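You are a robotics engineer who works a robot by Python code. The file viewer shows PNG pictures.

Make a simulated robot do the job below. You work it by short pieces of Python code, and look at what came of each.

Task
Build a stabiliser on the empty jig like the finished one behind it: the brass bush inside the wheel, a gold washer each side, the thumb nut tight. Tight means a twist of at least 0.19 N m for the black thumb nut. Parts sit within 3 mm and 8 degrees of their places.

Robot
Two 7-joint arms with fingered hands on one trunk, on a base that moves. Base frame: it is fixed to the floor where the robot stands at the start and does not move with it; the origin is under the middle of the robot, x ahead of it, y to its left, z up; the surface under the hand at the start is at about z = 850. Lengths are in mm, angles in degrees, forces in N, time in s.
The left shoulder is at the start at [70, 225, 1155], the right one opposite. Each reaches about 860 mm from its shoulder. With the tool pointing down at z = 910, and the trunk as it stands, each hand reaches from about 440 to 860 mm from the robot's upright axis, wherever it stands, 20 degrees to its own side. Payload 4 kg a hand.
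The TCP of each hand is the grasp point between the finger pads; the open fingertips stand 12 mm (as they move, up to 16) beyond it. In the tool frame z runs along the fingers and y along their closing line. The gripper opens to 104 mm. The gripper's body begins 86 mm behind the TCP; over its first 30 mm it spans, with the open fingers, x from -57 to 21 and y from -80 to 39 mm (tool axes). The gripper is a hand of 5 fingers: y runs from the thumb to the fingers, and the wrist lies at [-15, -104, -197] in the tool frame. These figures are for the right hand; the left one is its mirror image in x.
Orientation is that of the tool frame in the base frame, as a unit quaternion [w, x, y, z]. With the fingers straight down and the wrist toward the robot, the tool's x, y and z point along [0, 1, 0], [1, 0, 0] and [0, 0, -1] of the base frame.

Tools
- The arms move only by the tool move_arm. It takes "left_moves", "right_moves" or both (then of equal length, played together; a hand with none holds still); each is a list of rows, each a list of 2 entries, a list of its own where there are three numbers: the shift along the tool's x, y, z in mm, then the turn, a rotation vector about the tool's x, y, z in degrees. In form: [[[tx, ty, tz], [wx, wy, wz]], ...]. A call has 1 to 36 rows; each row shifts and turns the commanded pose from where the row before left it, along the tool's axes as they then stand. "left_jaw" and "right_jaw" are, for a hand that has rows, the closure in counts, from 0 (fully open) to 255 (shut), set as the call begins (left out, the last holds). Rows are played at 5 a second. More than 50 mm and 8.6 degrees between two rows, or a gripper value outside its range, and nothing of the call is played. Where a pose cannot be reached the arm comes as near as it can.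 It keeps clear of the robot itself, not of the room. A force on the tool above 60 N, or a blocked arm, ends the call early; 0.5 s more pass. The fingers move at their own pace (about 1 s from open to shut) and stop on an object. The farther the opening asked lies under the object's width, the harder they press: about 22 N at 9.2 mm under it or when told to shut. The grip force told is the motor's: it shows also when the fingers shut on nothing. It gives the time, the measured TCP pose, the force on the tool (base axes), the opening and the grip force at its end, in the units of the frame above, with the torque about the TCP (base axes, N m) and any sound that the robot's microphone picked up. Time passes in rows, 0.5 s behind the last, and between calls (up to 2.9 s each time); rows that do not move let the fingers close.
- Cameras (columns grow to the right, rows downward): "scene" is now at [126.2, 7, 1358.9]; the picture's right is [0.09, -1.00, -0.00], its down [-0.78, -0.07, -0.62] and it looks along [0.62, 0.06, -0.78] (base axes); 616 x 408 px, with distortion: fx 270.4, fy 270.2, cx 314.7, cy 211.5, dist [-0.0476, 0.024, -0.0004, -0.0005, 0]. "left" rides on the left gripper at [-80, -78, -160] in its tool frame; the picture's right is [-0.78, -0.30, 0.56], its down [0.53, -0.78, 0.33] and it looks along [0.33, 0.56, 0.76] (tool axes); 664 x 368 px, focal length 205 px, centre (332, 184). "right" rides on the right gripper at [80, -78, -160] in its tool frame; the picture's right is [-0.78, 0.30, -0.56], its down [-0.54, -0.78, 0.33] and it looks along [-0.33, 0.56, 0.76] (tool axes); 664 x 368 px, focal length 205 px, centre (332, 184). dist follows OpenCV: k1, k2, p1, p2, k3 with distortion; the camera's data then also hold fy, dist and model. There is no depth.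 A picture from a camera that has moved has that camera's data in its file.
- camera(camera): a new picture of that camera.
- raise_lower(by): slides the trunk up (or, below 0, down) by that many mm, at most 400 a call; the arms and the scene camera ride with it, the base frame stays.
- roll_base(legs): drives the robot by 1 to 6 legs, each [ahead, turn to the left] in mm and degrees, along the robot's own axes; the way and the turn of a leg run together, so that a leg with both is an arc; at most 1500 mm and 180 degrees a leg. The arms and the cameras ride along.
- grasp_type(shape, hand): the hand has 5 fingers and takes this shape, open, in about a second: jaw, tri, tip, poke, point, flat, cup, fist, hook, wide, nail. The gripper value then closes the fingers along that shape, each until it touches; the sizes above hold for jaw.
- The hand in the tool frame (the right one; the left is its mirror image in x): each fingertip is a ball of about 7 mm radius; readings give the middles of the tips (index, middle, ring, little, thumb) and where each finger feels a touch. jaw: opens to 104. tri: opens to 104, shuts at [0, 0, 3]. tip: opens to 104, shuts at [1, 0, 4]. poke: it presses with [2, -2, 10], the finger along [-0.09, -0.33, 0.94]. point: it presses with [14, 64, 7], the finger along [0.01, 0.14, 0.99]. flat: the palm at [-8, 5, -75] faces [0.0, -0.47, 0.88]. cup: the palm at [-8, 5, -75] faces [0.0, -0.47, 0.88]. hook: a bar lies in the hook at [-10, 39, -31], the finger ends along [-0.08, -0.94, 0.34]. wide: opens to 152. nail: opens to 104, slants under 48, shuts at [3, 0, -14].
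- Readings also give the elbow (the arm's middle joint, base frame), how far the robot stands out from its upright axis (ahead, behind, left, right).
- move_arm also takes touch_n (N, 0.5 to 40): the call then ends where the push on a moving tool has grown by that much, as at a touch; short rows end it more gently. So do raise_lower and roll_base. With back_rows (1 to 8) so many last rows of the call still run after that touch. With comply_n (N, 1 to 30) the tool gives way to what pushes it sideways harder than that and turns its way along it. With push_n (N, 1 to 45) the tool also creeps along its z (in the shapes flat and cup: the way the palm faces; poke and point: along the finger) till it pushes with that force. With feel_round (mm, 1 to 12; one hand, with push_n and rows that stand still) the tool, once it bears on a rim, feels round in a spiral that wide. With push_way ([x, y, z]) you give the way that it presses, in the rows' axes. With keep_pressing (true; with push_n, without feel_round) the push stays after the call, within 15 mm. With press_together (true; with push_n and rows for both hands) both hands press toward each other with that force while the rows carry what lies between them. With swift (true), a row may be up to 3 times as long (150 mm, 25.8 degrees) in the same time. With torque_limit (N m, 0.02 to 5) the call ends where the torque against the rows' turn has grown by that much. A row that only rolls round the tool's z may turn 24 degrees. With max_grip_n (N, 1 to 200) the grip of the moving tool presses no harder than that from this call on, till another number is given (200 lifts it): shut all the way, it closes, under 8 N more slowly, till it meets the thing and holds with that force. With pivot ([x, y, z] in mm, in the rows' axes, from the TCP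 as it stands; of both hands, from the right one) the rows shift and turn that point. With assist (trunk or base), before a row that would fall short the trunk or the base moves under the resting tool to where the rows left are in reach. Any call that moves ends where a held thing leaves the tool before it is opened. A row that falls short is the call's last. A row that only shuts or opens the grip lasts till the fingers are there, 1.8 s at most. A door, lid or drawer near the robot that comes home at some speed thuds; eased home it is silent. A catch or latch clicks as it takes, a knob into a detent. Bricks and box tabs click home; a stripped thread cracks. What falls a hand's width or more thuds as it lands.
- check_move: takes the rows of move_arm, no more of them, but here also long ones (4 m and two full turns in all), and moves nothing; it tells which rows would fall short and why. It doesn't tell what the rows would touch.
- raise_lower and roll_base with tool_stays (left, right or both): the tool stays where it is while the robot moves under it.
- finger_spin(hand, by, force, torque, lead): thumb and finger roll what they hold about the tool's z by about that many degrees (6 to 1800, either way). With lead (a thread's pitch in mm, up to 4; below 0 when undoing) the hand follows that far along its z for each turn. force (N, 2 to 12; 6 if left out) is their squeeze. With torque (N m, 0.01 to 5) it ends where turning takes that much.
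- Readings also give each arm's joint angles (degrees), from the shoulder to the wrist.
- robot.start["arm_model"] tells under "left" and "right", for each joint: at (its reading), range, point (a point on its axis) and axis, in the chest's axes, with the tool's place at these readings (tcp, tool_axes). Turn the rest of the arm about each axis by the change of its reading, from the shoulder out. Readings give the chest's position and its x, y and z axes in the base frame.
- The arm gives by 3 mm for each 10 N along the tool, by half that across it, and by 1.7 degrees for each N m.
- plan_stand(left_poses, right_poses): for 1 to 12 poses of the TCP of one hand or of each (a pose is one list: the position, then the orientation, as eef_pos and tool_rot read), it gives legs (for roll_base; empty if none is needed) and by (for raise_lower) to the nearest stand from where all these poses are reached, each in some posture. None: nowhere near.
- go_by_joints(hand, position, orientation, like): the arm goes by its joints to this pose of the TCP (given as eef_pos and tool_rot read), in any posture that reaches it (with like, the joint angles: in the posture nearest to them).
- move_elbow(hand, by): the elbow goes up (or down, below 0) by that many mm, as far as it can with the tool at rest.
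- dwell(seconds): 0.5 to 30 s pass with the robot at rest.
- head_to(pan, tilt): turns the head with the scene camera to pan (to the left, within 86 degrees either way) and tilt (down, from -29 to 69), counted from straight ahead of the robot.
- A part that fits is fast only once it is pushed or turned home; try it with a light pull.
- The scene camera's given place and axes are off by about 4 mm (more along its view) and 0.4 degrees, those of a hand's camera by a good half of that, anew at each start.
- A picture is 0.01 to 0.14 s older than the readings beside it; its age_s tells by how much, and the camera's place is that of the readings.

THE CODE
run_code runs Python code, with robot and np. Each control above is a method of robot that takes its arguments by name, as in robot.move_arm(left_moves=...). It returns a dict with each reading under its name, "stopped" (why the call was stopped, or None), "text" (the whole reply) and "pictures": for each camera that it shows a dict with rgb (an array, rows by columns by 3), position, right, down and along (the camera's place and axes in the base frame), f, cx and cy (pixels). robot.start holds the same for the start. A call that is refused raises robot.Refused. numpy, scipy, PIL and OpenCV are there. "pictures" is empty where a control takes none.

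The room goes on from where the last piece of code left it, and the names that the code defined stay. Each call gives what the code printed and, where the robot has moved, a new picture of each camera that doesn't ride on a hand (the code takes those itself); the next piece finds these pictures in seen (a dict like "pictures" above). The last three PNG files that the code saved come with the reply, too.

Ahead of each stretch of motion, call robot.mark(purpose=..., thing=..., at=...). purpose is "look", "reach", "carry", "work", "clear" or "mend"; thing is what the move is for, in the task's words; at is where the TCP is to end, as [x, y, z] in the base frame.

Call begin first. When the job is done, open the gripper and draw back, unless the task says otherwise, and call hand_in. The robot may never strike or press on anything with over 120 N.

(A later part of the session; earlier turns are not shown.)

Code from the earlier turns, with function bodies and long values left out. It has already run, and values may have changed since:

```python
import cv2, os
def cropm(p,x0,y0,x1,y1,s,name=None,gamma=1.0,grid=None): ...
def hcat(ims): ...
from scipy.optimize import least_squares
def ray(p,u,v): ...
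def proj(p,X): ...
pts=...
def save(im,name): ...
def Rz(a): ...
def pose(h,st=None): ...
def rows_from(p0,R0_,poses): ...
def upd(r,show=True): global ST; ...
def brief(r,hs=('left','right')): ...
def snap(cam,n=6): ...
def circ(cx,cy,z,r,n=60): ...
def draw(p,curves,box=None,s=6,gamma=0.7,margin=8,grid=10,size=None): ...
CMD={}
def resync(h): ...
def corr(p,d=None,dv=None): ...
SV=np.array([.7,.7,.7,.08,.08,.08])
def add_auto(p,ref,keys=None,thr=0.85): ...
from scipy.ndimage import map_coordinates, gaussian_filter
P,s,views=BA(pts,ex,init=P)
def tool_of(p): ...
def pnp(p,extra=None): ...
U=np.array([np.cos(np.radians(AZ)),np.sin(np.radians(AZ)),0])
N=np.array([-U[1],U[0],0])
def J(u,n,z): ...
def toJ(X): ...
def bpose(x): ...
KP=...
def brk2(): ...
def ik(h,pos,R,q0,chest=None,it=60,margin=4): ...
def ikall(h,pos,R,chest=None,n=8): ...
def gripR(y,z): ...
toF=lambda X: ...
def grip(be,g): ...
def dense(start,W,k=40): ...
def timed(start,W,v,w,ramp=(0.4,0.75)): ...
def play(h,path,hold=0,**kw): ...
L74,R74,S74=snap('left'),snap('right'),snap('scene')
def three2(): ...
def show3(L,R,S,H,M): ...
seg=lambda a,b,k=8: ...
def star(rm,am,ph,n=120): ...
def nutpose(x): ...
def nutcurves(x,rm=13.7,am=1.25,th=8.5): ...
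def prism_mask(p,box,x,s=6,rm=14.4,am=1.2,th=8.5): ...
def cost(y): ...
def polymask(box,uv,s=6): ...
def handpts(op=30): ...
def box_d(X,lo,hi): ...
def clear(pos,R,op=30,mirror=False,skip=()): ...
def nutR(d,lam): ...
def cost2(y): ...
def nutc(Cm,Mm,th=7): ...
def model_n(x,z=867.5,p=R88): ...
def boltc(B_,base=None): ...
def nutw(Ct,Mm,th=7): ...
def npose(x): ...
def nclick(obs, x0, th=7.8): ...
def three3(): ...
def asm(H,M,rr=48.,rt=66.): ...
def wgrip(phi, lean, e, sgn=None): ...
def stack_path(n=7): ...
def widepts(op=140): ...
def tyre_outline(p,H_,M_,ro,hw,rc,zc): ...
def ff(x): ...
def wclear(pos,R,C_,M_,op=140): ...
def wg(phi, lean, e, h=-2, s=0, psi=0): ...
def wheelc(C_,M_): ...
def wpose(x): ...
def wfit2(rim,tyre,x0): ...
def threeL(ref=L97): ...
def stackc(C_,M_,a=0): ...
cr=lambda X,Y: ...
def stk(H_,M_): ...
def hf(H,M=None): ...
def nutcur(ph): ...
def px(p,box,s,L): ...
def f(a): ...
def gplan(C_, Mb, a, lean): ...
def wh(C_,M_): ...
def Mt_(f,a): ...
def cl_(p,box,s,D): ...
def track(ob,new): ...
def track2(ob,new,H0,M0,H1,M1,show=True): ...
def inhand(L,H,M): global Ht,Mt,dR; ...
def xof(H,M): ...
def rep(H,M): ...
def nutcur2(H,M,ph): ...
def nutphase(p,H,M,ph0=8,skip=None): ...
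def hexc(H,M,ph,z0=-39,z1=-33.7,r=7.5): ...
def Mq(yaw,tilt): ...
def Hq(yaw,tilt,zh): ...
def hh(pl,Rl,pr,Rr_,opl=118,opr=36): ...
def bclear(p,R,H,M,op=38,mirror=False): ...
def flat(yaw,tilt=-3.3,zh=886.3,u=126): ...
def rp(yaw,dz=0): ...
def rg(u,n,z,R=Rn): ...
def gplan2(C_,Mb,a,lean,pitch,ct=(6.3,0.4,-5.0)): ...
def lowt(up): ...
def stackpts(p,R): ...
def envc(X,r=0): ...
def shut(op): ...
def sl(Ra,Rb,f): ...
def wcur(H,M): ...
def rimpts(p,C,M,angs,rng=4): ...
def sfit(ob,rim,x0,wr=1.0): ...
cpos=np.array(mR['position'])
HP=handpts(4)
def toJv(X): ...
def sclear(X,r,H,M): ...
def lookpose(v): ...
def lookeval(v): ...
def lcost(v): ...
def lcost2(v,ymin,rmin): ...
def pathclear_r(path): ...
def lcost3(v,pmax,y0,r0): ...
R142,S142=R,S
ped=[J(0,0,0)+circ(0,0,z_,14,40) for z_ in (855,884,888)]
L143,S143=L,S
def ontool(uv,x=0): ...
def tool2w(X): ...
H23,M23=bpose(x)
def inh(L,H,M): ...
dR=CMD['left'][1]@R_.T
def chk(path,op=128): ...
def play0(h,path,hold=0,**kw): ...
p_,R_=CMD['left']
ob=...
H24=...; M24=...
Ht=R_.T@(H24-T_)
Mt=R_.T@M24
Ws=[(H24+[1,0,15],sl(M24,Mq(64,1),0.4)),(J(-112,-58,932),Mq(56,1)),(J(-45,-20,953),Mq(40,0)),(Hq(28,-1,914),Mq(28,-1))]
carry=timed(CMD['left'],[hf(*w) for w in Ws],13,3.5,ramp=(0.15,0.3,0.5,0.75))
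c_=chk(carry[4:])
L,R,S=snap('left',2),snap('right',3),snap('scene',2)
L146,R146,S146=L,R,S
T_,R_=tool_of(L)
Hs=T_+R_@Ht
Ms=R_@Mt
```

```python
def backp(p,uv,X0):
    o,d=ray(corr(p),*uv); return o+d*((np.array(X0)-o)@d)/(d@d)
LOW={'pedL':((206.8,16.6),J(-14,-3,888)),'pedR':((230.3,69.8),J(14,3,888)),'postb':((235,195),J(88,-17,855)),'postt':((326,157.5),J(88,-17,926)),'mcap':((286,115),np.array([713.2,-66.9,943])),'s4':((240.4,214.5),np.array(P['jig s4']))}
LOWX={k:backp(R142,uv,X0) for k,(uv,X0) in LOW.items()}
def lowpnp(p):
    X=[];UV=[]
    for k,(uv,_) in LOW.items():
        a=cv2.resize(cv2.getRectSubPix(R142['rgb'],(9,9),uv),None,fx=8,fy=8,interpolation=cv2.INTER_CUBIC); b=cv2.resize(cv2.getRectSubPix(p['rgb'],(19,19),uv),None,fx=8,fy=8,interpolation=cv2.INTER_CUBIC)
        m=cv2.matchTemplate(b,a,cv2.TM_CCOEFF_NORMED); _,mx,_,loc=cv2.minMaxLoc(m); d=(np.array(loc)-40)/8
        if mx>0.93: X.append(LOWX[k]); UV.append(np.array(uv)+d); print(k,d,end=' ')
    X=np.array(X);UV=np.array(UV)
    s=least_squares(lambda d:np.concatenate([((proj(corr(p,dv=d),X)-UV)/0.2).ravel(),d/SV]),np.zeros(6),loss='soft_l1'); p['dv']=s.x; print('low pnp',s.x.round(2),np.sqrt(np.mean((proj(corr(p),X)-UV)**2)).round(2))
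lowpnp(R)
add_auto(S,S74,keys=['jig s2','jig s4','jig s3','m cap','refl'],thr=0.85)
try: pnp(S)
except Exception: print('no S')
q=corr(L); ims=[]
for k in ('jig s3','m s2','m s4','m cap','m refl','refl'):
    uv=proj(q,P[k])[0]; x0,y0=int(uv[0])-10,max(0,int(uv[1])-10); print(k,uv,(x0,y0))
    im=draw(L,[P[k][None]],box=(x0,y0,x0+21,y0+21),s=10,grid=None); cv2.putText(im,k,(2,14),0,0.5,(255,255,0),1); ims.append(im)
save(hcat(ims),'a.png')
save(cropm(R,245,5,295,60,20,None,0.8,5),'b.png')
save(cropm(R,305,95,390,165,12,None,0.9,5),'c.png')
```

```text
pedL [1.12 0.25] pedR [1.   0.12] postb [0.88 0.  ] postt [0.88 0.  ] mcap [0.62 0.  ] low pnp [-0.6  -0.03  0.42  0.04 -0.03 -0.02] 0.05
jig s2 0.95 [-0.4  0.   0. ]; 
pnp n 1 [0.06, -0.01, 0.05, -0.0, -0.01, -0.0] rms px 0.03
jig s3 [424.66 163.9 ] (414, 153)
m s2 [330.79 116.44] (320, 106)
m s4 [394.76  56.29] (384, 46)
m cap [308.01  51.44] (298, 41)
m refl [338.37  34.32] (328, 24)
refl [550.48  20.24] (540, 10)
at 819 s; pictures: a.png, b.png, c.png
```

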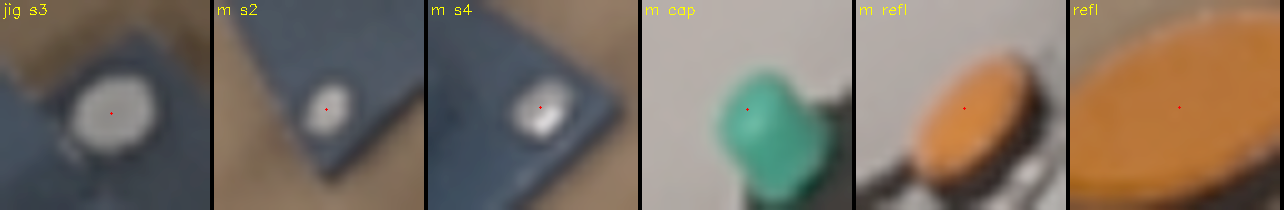

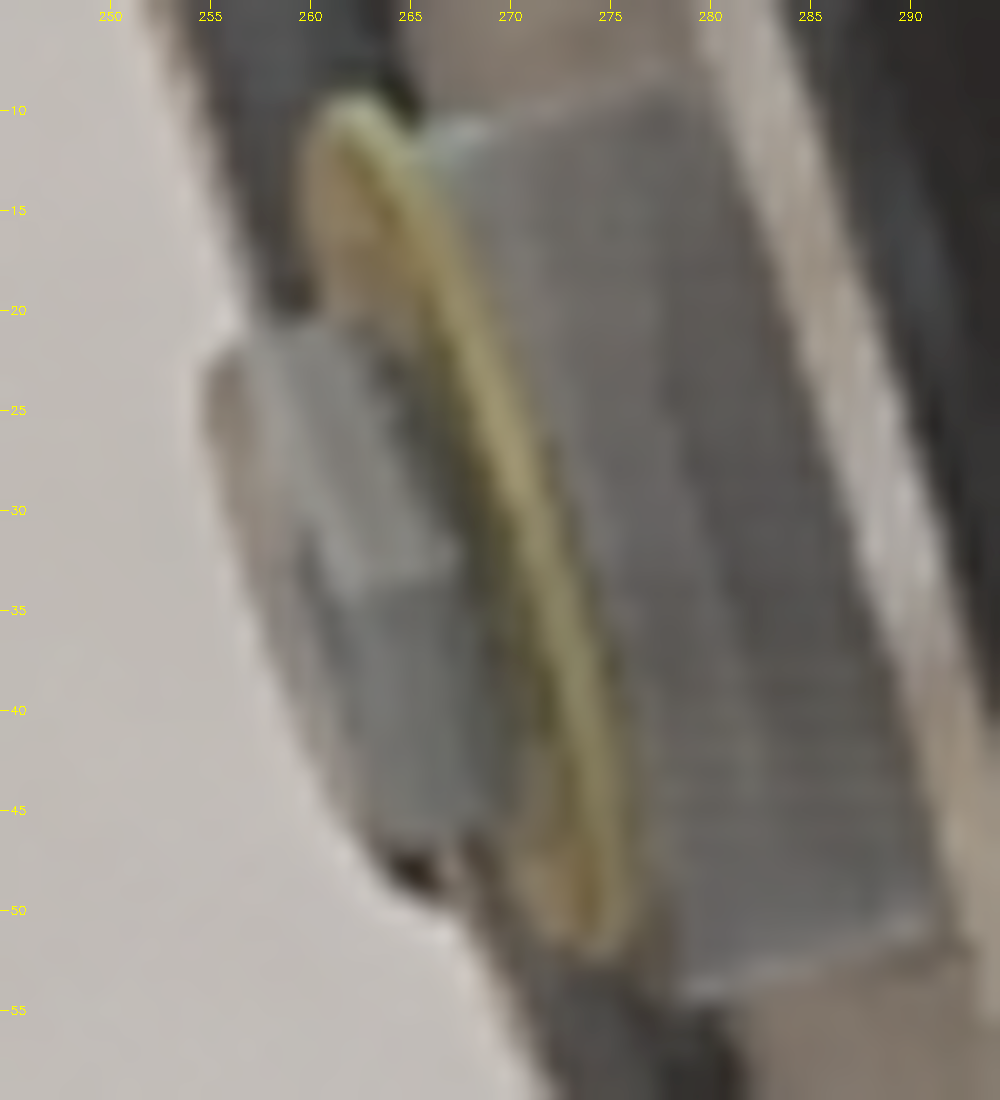

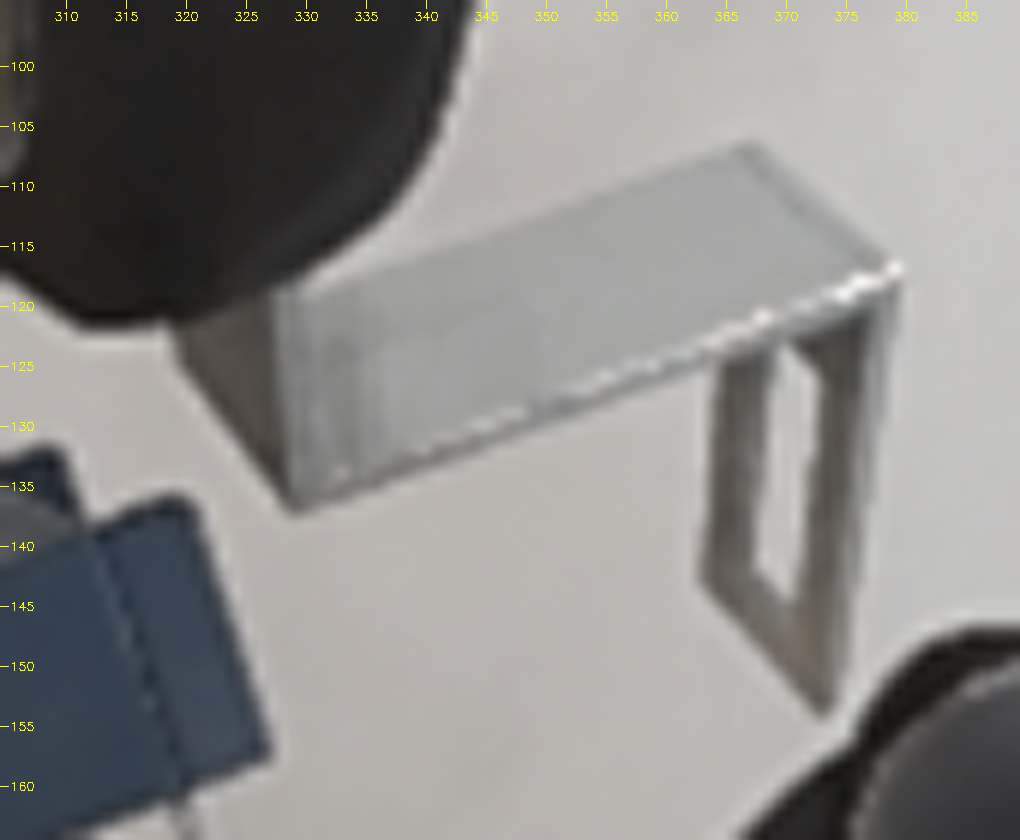

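```python
for k,uv in {'jig s3':(424.9,163.9),'m s2':(330.85,116.5),'m s4':(395.1,56.5),'m refl':(338.9,35.0)}.items(): pts[k].append((L,*uv))
pnp(L)
obR=cl_(R,(305,95),12,{'tp':(752,141),'tm':(902,264),'lout_m':(298,518),'epi':(698,581),'emi':(824,721),'lout_p':(179,362)})
obL=cl_(L,(270,0),4,{'tp':(222,324),'tm':(314,328),'h2':(318,665),'s1p':(286,250),'s1m':(326,250),'s2p':(379,98),'s2m':(421,88),'lin_m':(449,510),'lin_p':(369,497),'em':(473,42)})
KP['wash']=(0,0,-33.0)
obW=cl_(R,(245,5),20,{'wash':(478,535)})
rim=rimpts(L,Hs+Ms@[0,0,-18.5],Ms,list(range(30,100,15))+list(range(225,335,15)))
x=sfit(obR+obL+obW,rim,xof(Hs,Ms)); H25,M25=bpose(x); rep(H25,M25); inh(L,H25,M25)
ims=[]
for ph in (-30,-20,-10,0,10,20):
    im=draw(R,hexc(H25,M25,ph,-38.2,-33.7)+[H25+circ(0,0,-33,11,60)@M25.T],box=(250,6,282,56),s=13,gamma=0.8,grid=None); cv2.putText(im,str(ph),(2,18),0,0.7,(255,0,0),2); ims.append(im)
save(np.vstack([hcat(ims[:3]),hcat(ims[3:])]),'a.png')
vv=M25.T@(corr(R)['position']-(H25+M25@[0,0,-36])); print('view az in bracket frame',np.degrees(np.arctan2(vv[1],vv[0])))
```

```text
pnp n 4 [-0.09, 0.18, 0.48, -0.01, -0.03, 0.0] rms px 0.18
[490.65, 68.9, 950.18, -0.35, 0.68, 28.68] [ 0.  -0.7  0.1  0.2  0.1  0.6 -0.2 -0.1 -0.4 -0.4  0.   0.5 -0.7 -0.4 -0.9 -0.8 -0.   0.3 -0.1  0.5 -0.1 -0.1 -0.4 -0.1  0.2 -0.2  1.1  1.5  0.   0.1  1.1
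  0.1 -1.5 -0.3  1.1  0.5 -1.1 -1.7 -0.8 -0.   0.3  0.2 -0.2 -0.5 -0.6 -0.4]
H [ -0.19  -2.23 950.18] rot [-0.35  0.68 28.68] head [ -0.57  -2.58 911.19] bar [ 69.09  35.65 946.16]
in hand: C [ 1.7  0.8 -2.4] lean 1.7 pitch 3.1 a 58.3
view az in bracket frame -104.9593282996675
at 819 s; pictures: a.png
```

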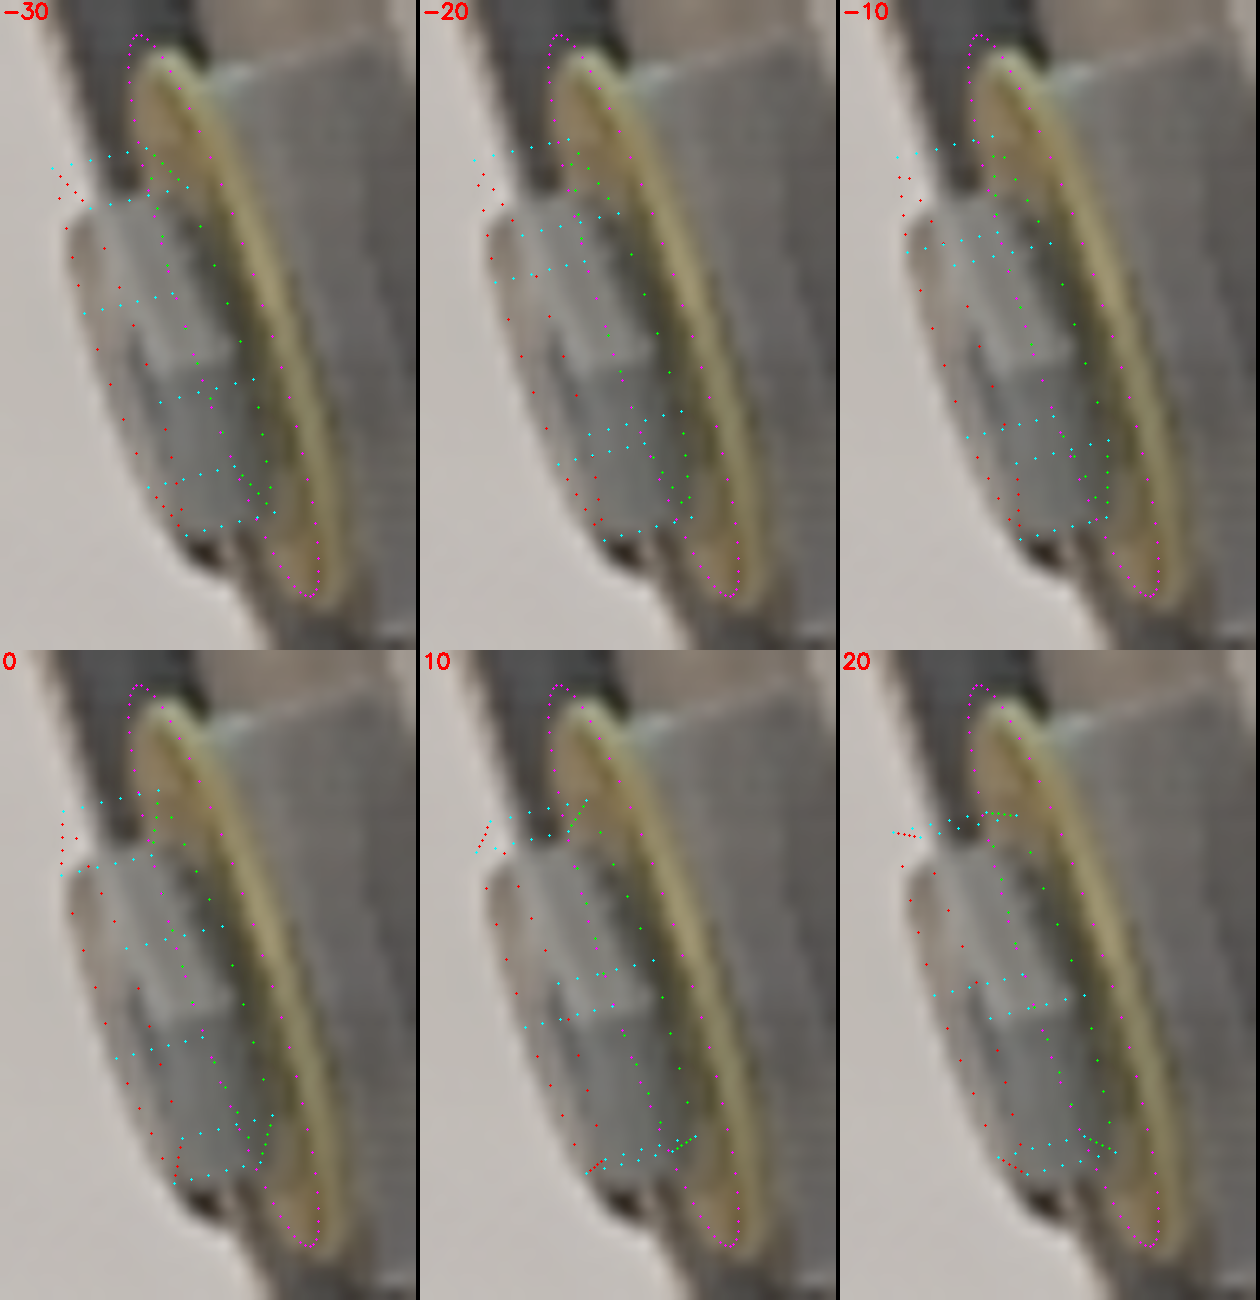

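```python
pr,Rr_=pose('right'); XR=pr+HP[:,:3]@Rr_.T
for y_ in (0,-8,-14):
    for t_,z_ in ((-5,884),(-4,890),(-2,900)):
        print(y_,t_,z_,round(sclear(XR,HP[:,3],Hq(y_,t_,z_),Mq(y_,t_)),1),end=' | ')
    print()
print(np.round(np.c_[toJv(XR),HP[:,3]][:19],0).tolist())
# finer reading of the head: silhouette edges and the near corner
g_=gaussian_filter(R['rgb'].astype(float).mean(2),0.3); q=corr(R)
va=np.radians(-104.96); e=np.array([-np.sin(va),np.cos(va),0]); vdir=np.array([np.cos(va),np.sin(va),0])
t=np.arange(-9,9.1,0.5)
for z_,f_ in ((-36.5,0),(-36.2,3),(-36.2,7)):
    uv=proj(q,H25+(t[:,None]*e+f_*vdir+[0,0,z_])@M25.T); print(z_,f_,dict(zip(t.tolist(),map_coordinates(g_,[uv[:,1],uv[:,0]],order=3).round(0).astype(int).tolist())))
```

```text
0 -5 884 16.2 | 0 -4 890 17.4 | 0 -2 900 15.3 | 
-8 -5 884 9.3 | -8 -4 890 11.7 | -8 -2 900 11.6 | 
-14 -5 884 2.2 | -14 -4 890 3.4 | -14 -2 900 2.9 | 
[[149.0, 5.0, 916.0, 8.0], [138.0, -4.0, 928.0, 10.0], [125.0, -14.0, 942.0, 11.0], [112.0, -26.0, 954.0, 11.0], [100.0, -46.0, 963.0, 14.0], [157.0, -8.0, 903.0, 8.0], [150.0, -26.0, 908.0, 11.0], [144.0, -50.0, 911.0, 12.0], [137.0, -77.0, 911.0, 20.0], [127.0, -104.0, 918.0, 24.0], [139.0, -42.0, 937.0, 8.0], [141.0, -24.0, 940.0, 10.0], [128.0, -23.0, 959.0, 11.0], [150.0, -53.0, 947.0, 8.0], [152.0, -34.0, 952.0, 10.0], [140.0, -32.0, 970.0, 11.0], [157.0, -61.0, 956.0, 8.0], [160.0, -44.0, 965.0, 10.0], [150.0, -41.0, 981.0, 11.0]]
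-36.5 0 {-9.0: 104, -8.5: 111, -8.0: 108, -7.5: 103, -7.0: 107, -6.5: 99, -6.0: 97, -5.5: 110, -5.0: 120, -4.5: 121, -4.0: 122, -3.5: 123, -3.0: 121, -2.5: 121, -2.0: 121, -1.5: 123, -1.0: 124, -0.5: 126, 0.0: 128, 0.5: 124, 1.0: 112, 1.5: 97, 2.0: 95, 2.5: 96, 3.0: 97, 3.5: 97, 4.0: 96, 4.5: 93, 5.0: 91, 5.5: 93, 6.0: 92, 6.5: 91, 7.0: 94, 7.5: 84, 8.0: 75, 8.5: 82, 9.0: 82}
-36.2 3 {-9.0: 54, -8.5: 56, -8.0: 50, -7.5: 53, -7.0: 57, -6.5: 52, -6.0: 51, -5.5: 82, -5.0: 108, -4.5: 107, -4.0: 106, -3.5: 106, -3.0: 105, -2.5: 104, -2.0: 105, -1.5: 107, -1.0: 109, -0.5: 112, 0.0: 112, 0.5: 115, 1.0: 99, 1.5: 88, 2.0: 86, 2.5: 90, 3.0: 90, 3.5: 89, 4.0: 89, 4.5: 87, 5.0: 86, 5.5: 86, 6.0: 86, 6.5: 86, 7.0: 88, 7.5: 80, 8.0: 73, 8.5: 77, 9.0: 80}
-36.2 7 {-9.0: 54, -8.5: 54, -8.0: 51, -7.5: 51, -7.0: 56, -6.5: 57, -6.0: 46, -5.5: 72, -5.0: 109, -4.5: 107, -4.0: 107, -3.5: 107, -3.0: 105, -2.5: 103, -2.0: 104, -1.5: 104, -1.0: 105, -0.5: 106, 0.0: 107, 0.5: 111, 1.0: 96, 1.5: 83, 2.0: 83, 2.5: 86, 3.0: 87, 3.5: 87, 4.0: 85, 4.5: 85, 5.0: 85, 5.5: 83, 6.0: 83, 6.5: 86, 7.0: 77, 7.5: 57, 8.0: 51, 8.5: 56, 9.0: 61}
at 819 s; pictures: none, as the robot has not moved
```

```python
inhand(L146,H25,M25)
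off=np.array([0.87,-0.23,0])
def Hh(yaw,tilt,zh,du=0,dn=0): return Hq(yaw,tilt,zh)-Mq(yaw,tilt)@off*0.8+du*U+dn*N
Ws=[(Hh(10,-1,908),Mq(10,-1)),(Hh(-12,-2,902),Mq(-12,-2)),(Hh(-14.5,-4.5,894),Mq(-14.5,-4.5)),(Hh(-14.5,-4.5,889.8),Mq(-14.5,-4.5))]
pathL=timed(CMD['left'],[hf(*w) for w in Ws],3.5,4.0,ramp=(0.25,0.5,0.75))
resync('right'); pr,Rr_=CMD['right']; pr2=pr+19*U-5*N-[0,0,1]
Rr2=Rz(3)@Rr_
pathR=timed(CMD['right'],[(pr2,Rr2)],5,3); pathR=pathR+[pathR[-1]]*(len(pathL)-len(pathR))
m=[]
for (p,R_),(p2,R2) in zip(pathL,pathR):
    Rm=dR.T@R_; m.append(round(sclear(p2+HP[:,:3]@R2.T,HP[:,3],p+Rm@Ht,Rm@Mt)))
print(len(pathL),m,pathclear_r(pathR),[wclear(p,R_,p+dR.T@R_@(Ht-Mt[:,2]*18.5),dR.T@R_@Mt,118)['post'][0] for p,R_ in pathL][-3:], min(hh(*a,*b,118,5) for a,b in zip(pathL,pathR)))
rsL,rsR=rows_from(*CMD['left'],pathL),rows_from(*CMD['right'],pathR)
print('cam',toJ(pr2+Rr2@cpos))
assert min(m)>12
t=robot.check_move(left_moves=rsL,right_moves=rsR)['text']; print(t[:300])
def lowpnp(p):
    X=[];UV=[]
    for k,(uv,_) in LOW.items():
        c0=proj(corr(p),LOWX[k])[0]
        a=cv2.resize(cv2.getRectSubPix(R142['rgb'],(7,7),uv),None,fx=8,fy=8,interpolation=cv2.INTER_CUBIC); b=cv2.resize(cv2.getRectSubPix(p['rgb'],(21,21),tuple(map(float,c0))),None,fx=8,fy=8,interpolation=cv2.INTER_CUBIC)
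        m=cv2.matchTemplate(b,a,cv2.TM_CCOEFF_NORMED); _,mx,_,loc=cv2.minMaxLoc(m); d=(np.array(loc)-56)/8
        if mx>0.93 and np.abs(d).max()<6.5: X.append(LOWX[k]); UV.append(c0+d); print(k,d,end=' ')
    X=np.array(X);UV=np.array(UV)
    s=least_squares(lambda d:np.concatenate([((proj(corr(p,dv=d),X)-UV)/0.2).ravel(),d/SV]),np.zeros(6),loss='soft_l1'); p['dv']=s.x; print('low pnp',s.x.round(2),np.sqrt(np.mean((proj(corr(p),X)-UV)**2)).round(2))
if t.startswith('every'):
    robot.mark(purpose="mend",thing="bolt head into the hex pocket",at=[float(x) for x in pathL[-1][0]])
    r=upd(robot.move_arm(left_moves=rsL,right_moves=rsR)); print(r['stopped']); brief(r)
    if r['stopped']: resync('left'); resync('right')
    else: CMD['left']=pathL[-1]; CMD['right']=pathR[-1]
    L,R,S=snap('left',3),snap('right',3),snap('scene',2); L147,R147,S147=L,R,S
    save(cropm(L,270,0,420,330,4,None,0.7,10),'a.png'); save(cropm(R,160,0,400,230,6,None,0.6,10),'b.png')
    save(cv2.resize(L['rgb'],None,fx=2,fy=2,interpolation=cv2.INTER_CUBIC),'c.png')
```

```text
tool [489.34  67.84 929.16] reading [489.7  67.8 929.8] rot err [ 0.26  0.55 -0.52]
17 [40, 44, 49, 50, 48, 46, 42, 39, 35, 31, 23, 17, 15, 14, 12, 11, 11] 13.6 [23.3, 23.3, 23.3] 69.0
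cam [  67.32 -173.47  889.26]
Traceback (most recent call last):
  File "code288", line 15, in <module>
    assert min(m)>12
           ^^^^^^^^^
AssertionError
at 819 s; pictures: none, as the robot has not moved
```

```python
pr2=pr+23*U-5*N-[0,0,1]
pathR=timed(CMD['right'],[(pr2,Rr2)],5,3); pathR=pathR+[pathR[-1]]*(len(pathL)-len(pathR))
m=[]
for (p,R_),(p2,R2) in zip(pathL,pathR):
    Rm=dR.T@R_; m.append(round(sclear(p2+HP[:,:3]@R2.T,HP[:,3],p+Rm@Ht,Rm@Mt)))
print(m,pathclear_r(pathR)); assert min(m)>12
rsL,rsR=rows_from(*CMD['left'],pathL),rows_from(*CMD['right'],pathR)
t=robot.check_move(left_moves=rsL,right_moves=rsR)['text']; print(t[:300])
def lowpnp(p):
    X=[];UV=[]
    for k,(uv,_) in LOW.items():
        c0=proj(corr(p),LOWX[k])[0]
        a=cv2.resize(cv2.getRectSubPix(R142['rgb'],(7,7),uv),None,fx=8,fy=8,interpolation=cv2.INTER_CUBIC); b=cv2.resize(cv2.getRectSubPix(p['rgb'],(21,21),tuple(map(float,c0))),None,fx=8,fy=8,interpolation=cv2.INTER_CUBIC)
        m=cv2.matchTemplate(b,a,cv2.TM_CCOEFF_NORMED); _,mx,_,loc=cv2.minMaxLoc(m); d=(np.array(loc)-56)/8
        if mx>0.93 and np.abs(d).max()<6.5: X.append(LOWX[k]); UV.append(c0+d); print(k,d,end=' ')
    X=np.array(X);UV=np.array(UV)
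    s=least_squares(lambda d:np.concatenate([((proj(corr(p,dv=d),X)-UV)/0.2).ravel(),d/SV]),np.zeros(6),loss='soft_l1'); p['dv']=s.x; print('low pnp',s.x.round(2),np.sqrt(np.mean((proj(corr(p),X)-UV)**2)).round(2))
if t.startswith('every'):
    robot.mark(purpose="mend",thing="bolt head into the hex pocket",at=[float(x) for x in pathL[-1][0]])
    r=upd(robot.move_arm(left_moves=rsL,right_moves=rsR)); print(r['stopped']); brief(r)
    if r['stopped']: resync('left'); resync('right')
    else: CMD['left']=pathL[-1]; CMD['right']=pathR[-1]
    L,R,S=snap('left',3),snap('right',3),snap('scene',2); L147,R147,S147=L,R,S
    save(cropm(L,270,0,420,330,4,None,0.7,10),'a.png'); save(cropm(R,160,0,400,230,6,None,0.6,10),'b.png')
    save(cv2.resize(L['rgb'],None,fx=2,fy=2,interpolation=cv2.INTER_CUBIC),'c.png')
```

```text
[40, 44, 49, 49, 48, 47, 45, 41, 36, 31, 24, 17, 16, 15, 14, 13, 12] 13.6
Traceback (most recent call last):
  File "code289", line 6, in <module>
    print(m,pathclear_r(pathR)); assert min(m)>12
                                        ^^^^^^^^^
AssertionError
at 819 s; pictures: none, as the robot has not moved
```

```python
pr2=pr+23*U-7*N-[0,0,4.5]
pathR=timed(CMD['right'],[(pr2,Rr2)],5,3); pathR=pathR+[pathR[-1]]*(len(pathL)-len(pathR))
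m=[]
for (p,R_),(p2,R2) in zip(pathL,pathR):
    Rm=dR.T@R_; m.append(round(sclear(p2+HP[:,:3]@R2.T,HP[:,3],p+Rm@Ht,Rm@Mt)))
print(m,pathclear_r(pathR),'seated',sclear(pr2+HP[:,:3]@Rr2.T,HP[:,3],Hq(-14.5,-4.5,884),Mq(-14.5,-4.5))); assert min(m)>12 and pathclear_r(pathR)>8
rsL,rsR=rows_from(*CMD['left'],pathL),rows_from(*CMD['right'],pathR)
t=robot.check_move(left_moves=rsL,right_moves=rsR)['text']; print(t[:300])
def lowpnp(p):
    X=[];UV=[]
    for k,(uv,_) in LOW.items():
        c0=proj(corr(p),LOWX[k])[0]
        a=cv2.resize(cv2.getRectSubPix(R142['rgb'],(7,7),uv),None,fx=8,fy=8,interpolation=cv2.INTER_CUBIC); b=cv2.resize(cv2.getRectSubPix(p['rgb'],(21,21),tuple(map(float,c0))),None,fx=8,fy=8,interpolation=cv2.INTER_CUBIC)
        m=cv2.matchTemplate(b,a,cv2.TM_CCOEFF_NORMED); _,mx,_,loc=cv2.minMaxLoc(m); d=(np.array(loc)-56)/8
        if mx>0.93 and np.abs(d).max()<6.5: X.append(LOWX[k]); UV.append(c0+d); print(k,d,end=' ')
    X=np.array(X);UV=np.array(UV)
    s=least_squares(lambda d:np.concatenate([((proj(corr(p,dv=d),X)-UV)/0.2).ravel(),d/SV]),np.zeros(6),loss='soft_l1'); p['dv']=s.x; print('low pnp',s.x.round(2),np.sqrt(np.mean((proj(corr(p),X)-UV)**2)).round(2))
if t.startswith('every'):
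    robot.mark(purpose="mend",thing="bolt head into the hex pocket",at=[float(x) for x in pathL[-1][0]])
    r=upd(robot.move_arm(left_moves=rsL,right_moves=rsR)); print(r['stopped']); brief(r)
    if r['stopped']: resync('left'); resync('right')
    else: CMD['left']=pathL[-1]; CMD['right']=pathR[-1]
    L,R,S=snap('left',3),snap('right',3),snap('scene',2); L147,R147,S147=L,R,S
    save(cropm(L,270,0,420,330,4,None,0.7,10),'a.png'); save(cropm(R,160,0,400,230,6,None,0.6,10),'b.png')
    save(cv2.resize(L['rgb'],None,fx=2,fy=2,interpolation=cv2.INTER_CUBIC),'c.png')
```

```text
[40, 43, 48, 50, 49, 48, 46, 43, 40, 35, 27, 21, 20, 19, 17, 16, 16] 10.1 seated 11.629400238534672
right hand would fall short: row 2, 4, 6 (row 2: joint 3, 6 at its end (1 is at the shoulder); short by 5.0 mm and 1.0 degrees; another posture of the arm reaches the last pose; with assist the robot looks for a place from which the rows are in reach)
left fingertips at the last pose, as now bent (b
at 819 s; pictures: scene
```

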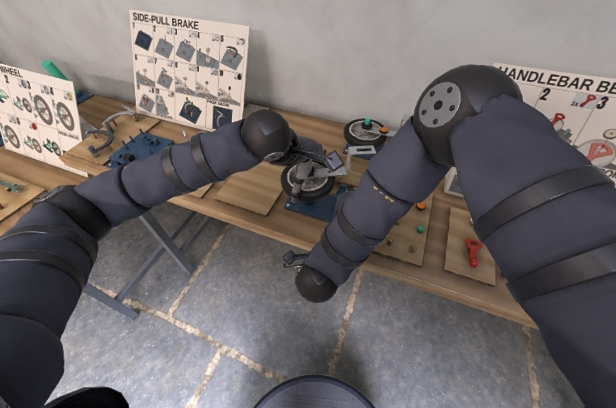

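```python
sel=None
for v in ([76,-180,886,-44,61,44],[80,-182,886,-43,60,45],[84,-184,886,-43,60,47],[88,-184,887,-41,59,47]):
    pr2,Rr2,c=lookpose(v)
    pathR=timed(CMD['right'],[(pr2,Rr2)],4,1.5); pathR=pathR+[pathR[-1]]*(len(pathL)-len(pathR))
    m=[]
    for (p,R_),(p2,R2) in zip(pathL,pathR):
        Rm=dR.T@R_; m.append(round(sclear(p2+HP[:,:3]@R2.T,HP[:,3],p+Rm@Ht,Rm@Mt)))
    se=sclear(pr2+HP[:,:3]@Rr2.T,HP[:,3],Hq(-14.5,-4.5,884),Mq(-14.5,-4.5))
    rsL,rsR=rows_from(*CMD['left'],pathL),rows_from(*CMD['right'],pathR)
    t=robot.check_move(left_moves=rsL,right_moves=rsR)['text']
    print(v,toJ(pr2).round(0),min(m),round(se),pathclear_r(pathR),lookeval(v)[0].round(0).tolist(),t[:110])
    if t.startswith('every') and min(m)>12 and se>9 and pathclear_r(pathR)>8: sel=v; break
if sel:
    robot.mark(purpose="mend",thing="bolt head into the hex pocket",at=[float(x) for x in pathL[-1][0]])
    r=upd(robot.move_arm(left_moves=rsL,right_moves=rsR)); print(r['stopped']); brief(r)
    if r['stopped']: resync('left'); resync('right')
    else: CMD['left']=pathL[-1]; CMD['right']=pathR[-1]
    L,R,S=snap('left',3),snap('right',3),snap('scene',2); L147,R147,S147=L,R,S
    save(cropm(L,270,0,420,330,4,None,0.7,10),'a.png'); save(cropm(R,160,0,400,230,6,None,0.6,10),'b.png')
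    save(cv2.resize(L['rgb'],None,fx=2,fy=2,interpolation=cv2.INTER_CUBIC),'c.png')
```

```text
[76, -180, 886, -44, 61, 44] [170. -10. 905.] 13 9 11.3 [[221.0, 20.0], [287.0, 8.0]] right hand would fall short: row 4 (row 4: joint 3, 6 at its end (1 is at the shoulder); short by 6.0 mm and 1
[80, -182, 886, -43, 60, 45] [170.  -9. 902.] 14 10 9.6 [[229.0, 23.0], [293.0, 11.0]] every row is in reach
left fingertips at the last pose, as now bent (base frame): [[516.0, 9.0, 917.0], [531.0
None
t: 823.0 | left joints allow a turn about the tool's z of: [150.0, -180.0] | right joints allow a turn about the tool's z of: [0.0, -100.0]
left pos [492.3  68.8 906.4] rot [ -5.02  -3.83 -61.9 ] F [-0.2, 0.4, -3.1] T [0.03, -0.05, -0.02] w 116.6 gf 21.7 wide
   tips [[-5.9, 65.4, -3.3], [11.0, 64.4, 3.1], [27.0, 59.5, 1.0], [43.5, 56.6, -19.3], [-0.7, -65.3, -2.5]] q [63.2, 38.4, -64.6, 96.0, 80.5, -58.1, -12.2]
    left_touch: [[-6.3, 62.5, -13.7], [10.7, 60.3, 3.1], [25.0, 54.5, -2.4], -, [-0.3, -59.1, -19.0]]
right pos [437.3 -93.4 900.5] rot [-41.76 -43.12   1.7 ] F [0.2, 0.3, 0.6] T [0.02, 0.02, 0.0] w 6.5 gf 0.0 tip
   tips [[4.4, -5.2, -2.3], [-9.0, -3.9, -46.6], [-24.7, -7.1, -55.0], [-35.8, -7.2, -61.7], [-3.9, 4.9, -4.3]] q [101.8, -11.0, -146.8, 115.0, -144.6, 115.3, -55.8]
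at 823 s; pictures: scene, a.png, b.png, c.png
```

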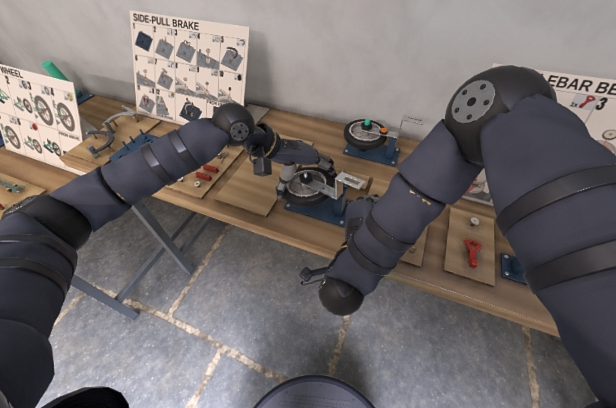

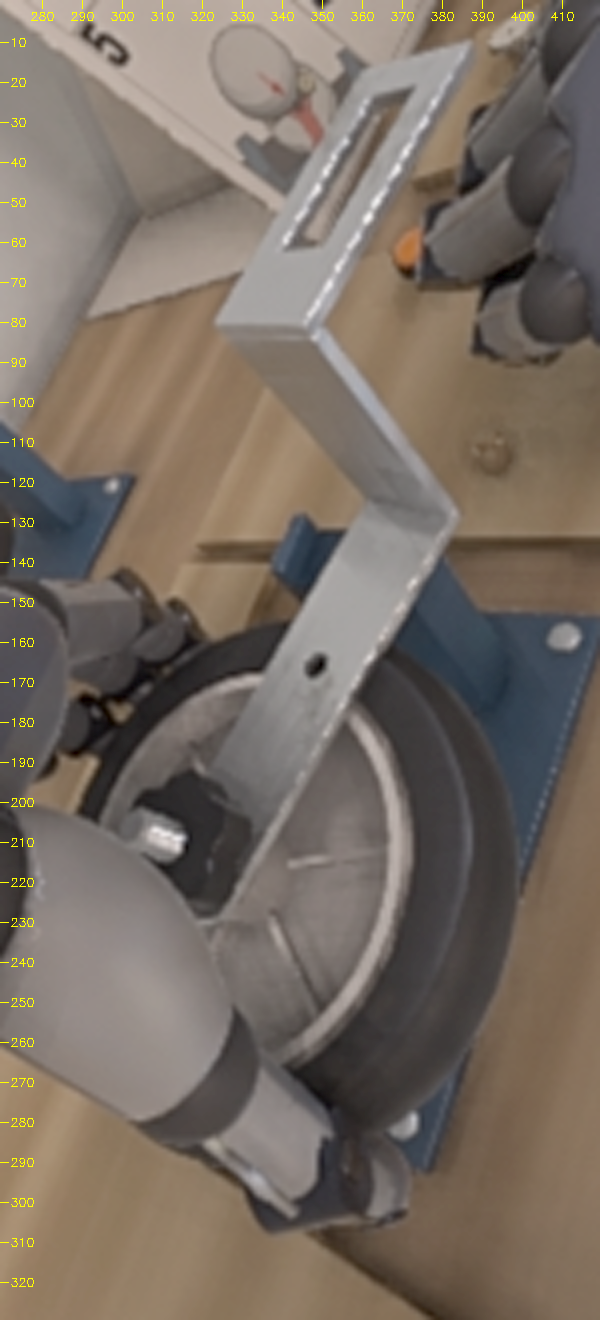

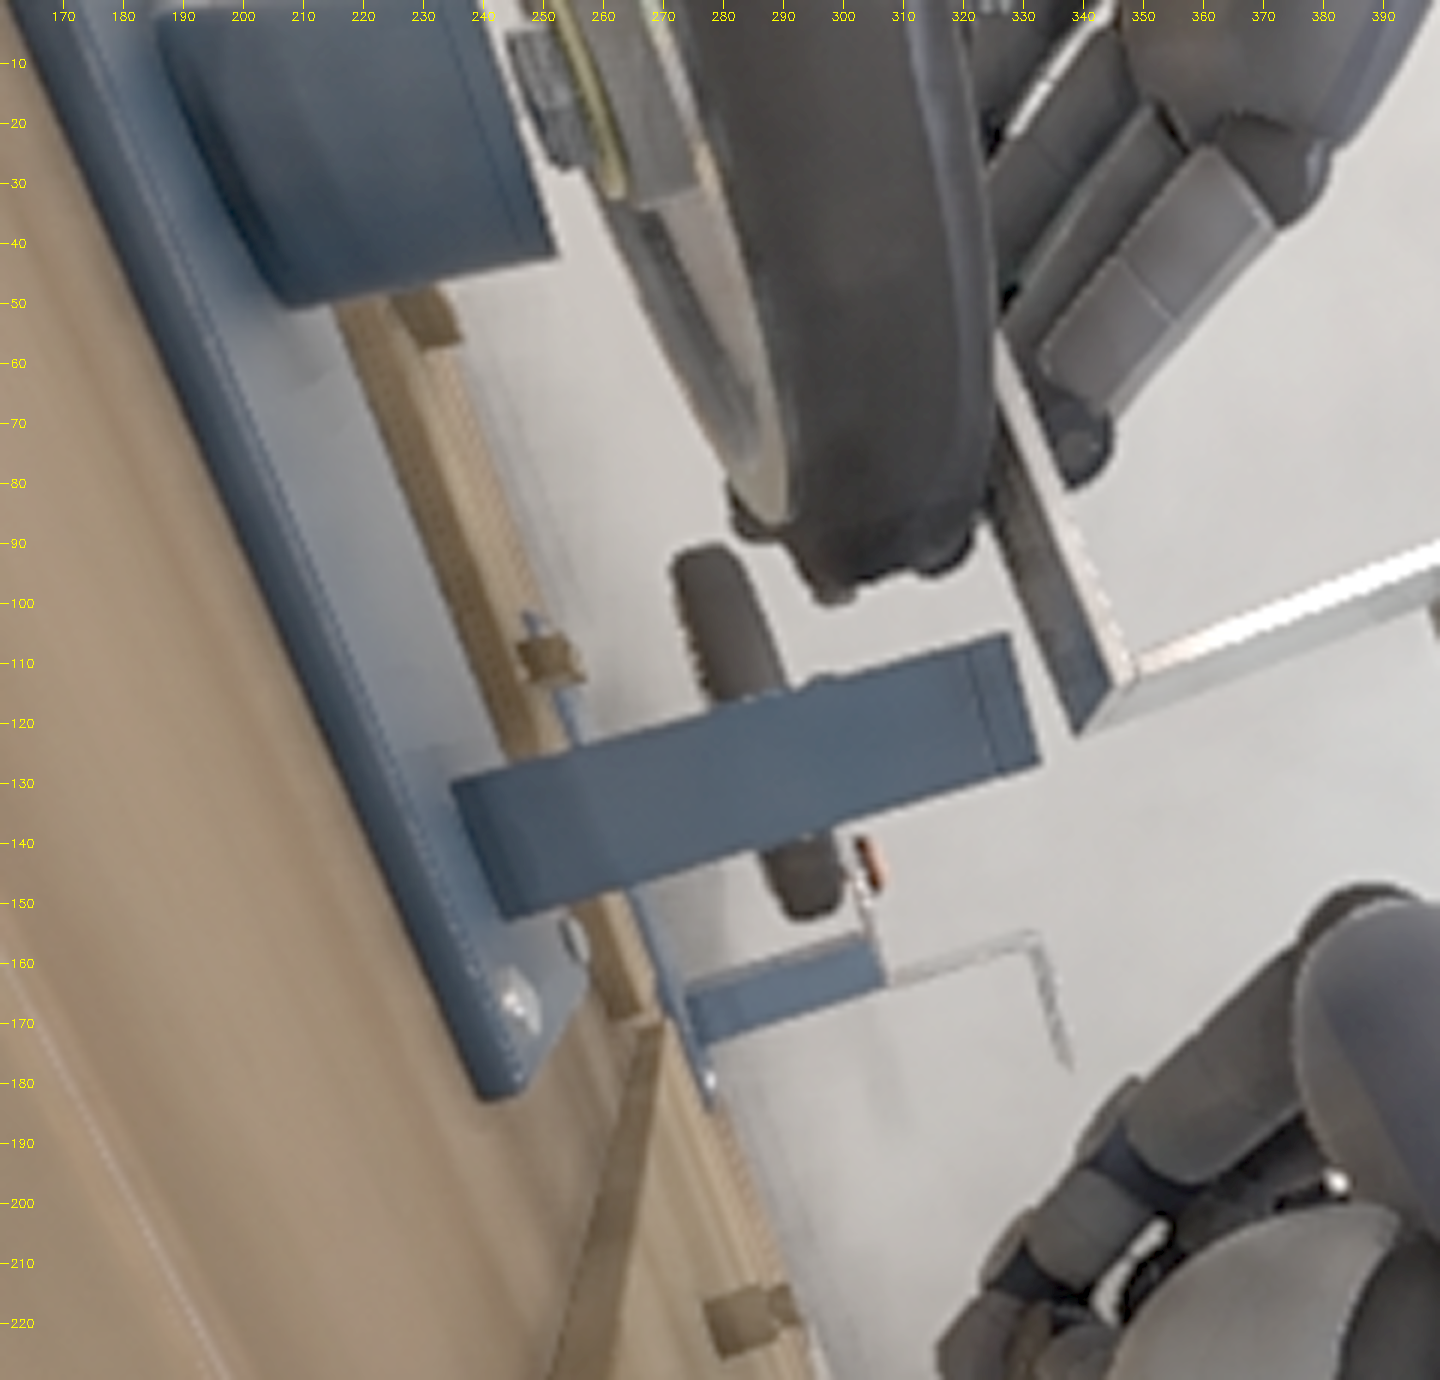

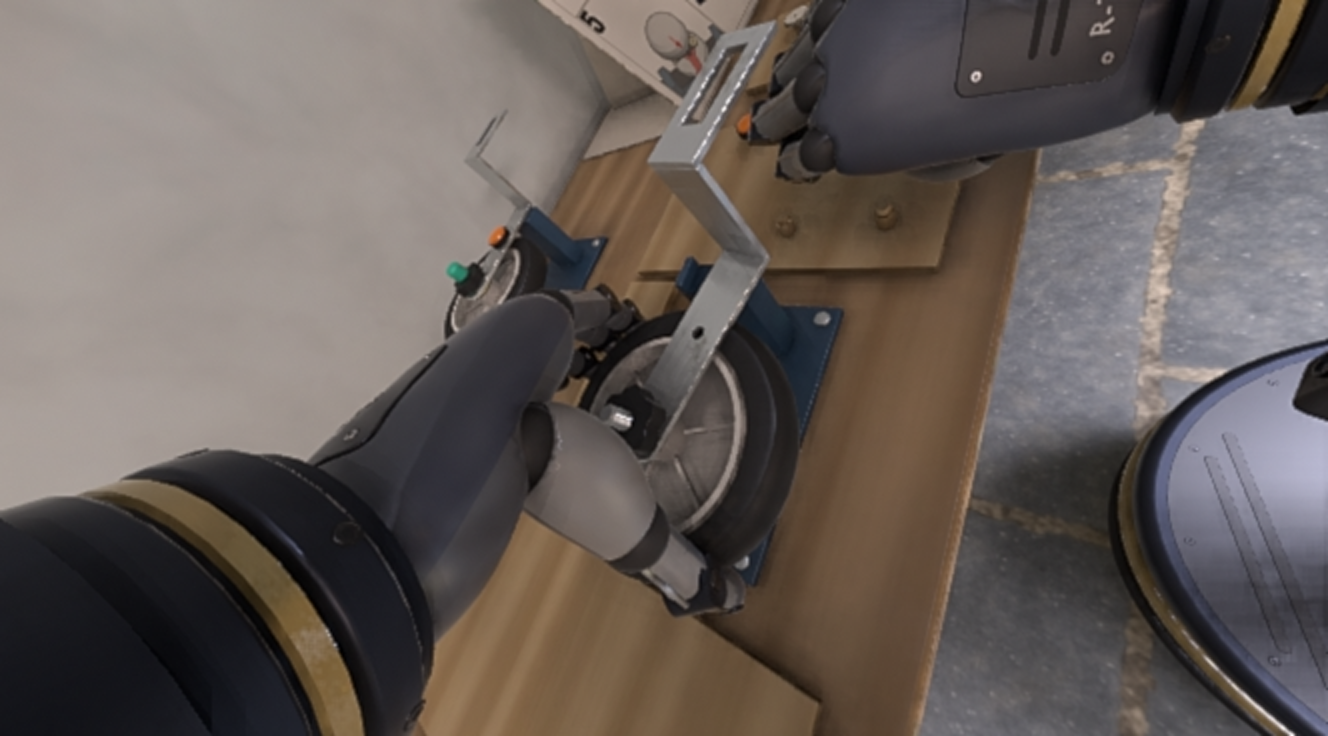

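```python
lowpnp(R)
add_auto(S,S74,keys=['jig s2','jig s4','jig s3','m cap','m refl','m s2','m s4'],thr=0.85)
try: pnp(S)
except Exception: print('no S')
q=corr(L); ims=[]
for k in ('jig s4','jig s2','m s4','m cap','m refl','peg1','peg2'):
    uv=proj(q,P[k])[0]; x0,y0=int(uv[0])-9,max(0,int(uv[1])-9); print(k,uv,(x0,y0))
    im=draw(L,[P[k][None]],box=(x0,y0,x0+18,y0+18),s=10,grid=None); cv2.putText(im,k,(2,14),0,0.5,(255,255,0),1); ims.append(im)
save(hcat(ims),'a.png')
T_,R_=tool_of(L); Hs=T_+R_@Ht; Ms=R_@Mt; rep(Hs,Ms)
save(draw(R,ped[1:]+hexc(Hs,Ms,15.5,-38.5,-33.7),box=(225,0,285,55),s=20,gamma=0.8,grid=5),'b.png')
save(draw(R,stk(Hs,Ms),box=(300,60,430,150),s=10,gamma=0.9,grid=5),'c.png')
print('ped radius',np.linalg.norm((LOWX['pedL']-LOWX['pedR'])[:2])/2,'centre',toJ((LOWX['pedL']+LOWX['pedR'])/2))
```

```text
pedR [ 1.25 -1.62] postb [ 1.75 -0.5 ] postt [ 1.88 -1.25] low pnp [ 0.95 -0.57 -1.32  0.13 -0.   -0.03] 0.18
jig s2 0.96 [-0.2 -0.2  0. ]; jig s4 0.99 [-0.4  0.   0. ]; m s4 0.98 [ 0.6 -0.8  0. ]; 
pnp n 3 [0.13, 0.03, -0.04, 0.01, 0.0, 0.01] rms px 0.11
jig s4 [410.04 159.82] (401, 150)
jig s2 [368.83 281.64] (359, 272)
m s4 [296.58 121.41] (287, 112)
m cap [224.   134.37] (215, 125)
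m refl [246.17 117.38] (237, 108)
peg1 [452.15  68.73] (443, 59)
peg2 [403.39  76.67] (394, 67)
H [ -2.25  -0.74 926.6 ] rot [ -0.49  -4.77 -14.43] head [  0.92  -1.48 887.73] bar [ 74.23 -20.43 930.19]
ped radius 13.649718701726867 centre [ -0.04   0.04 887.62]
at 823 s; pictures: a.png, b.png, c.png
```

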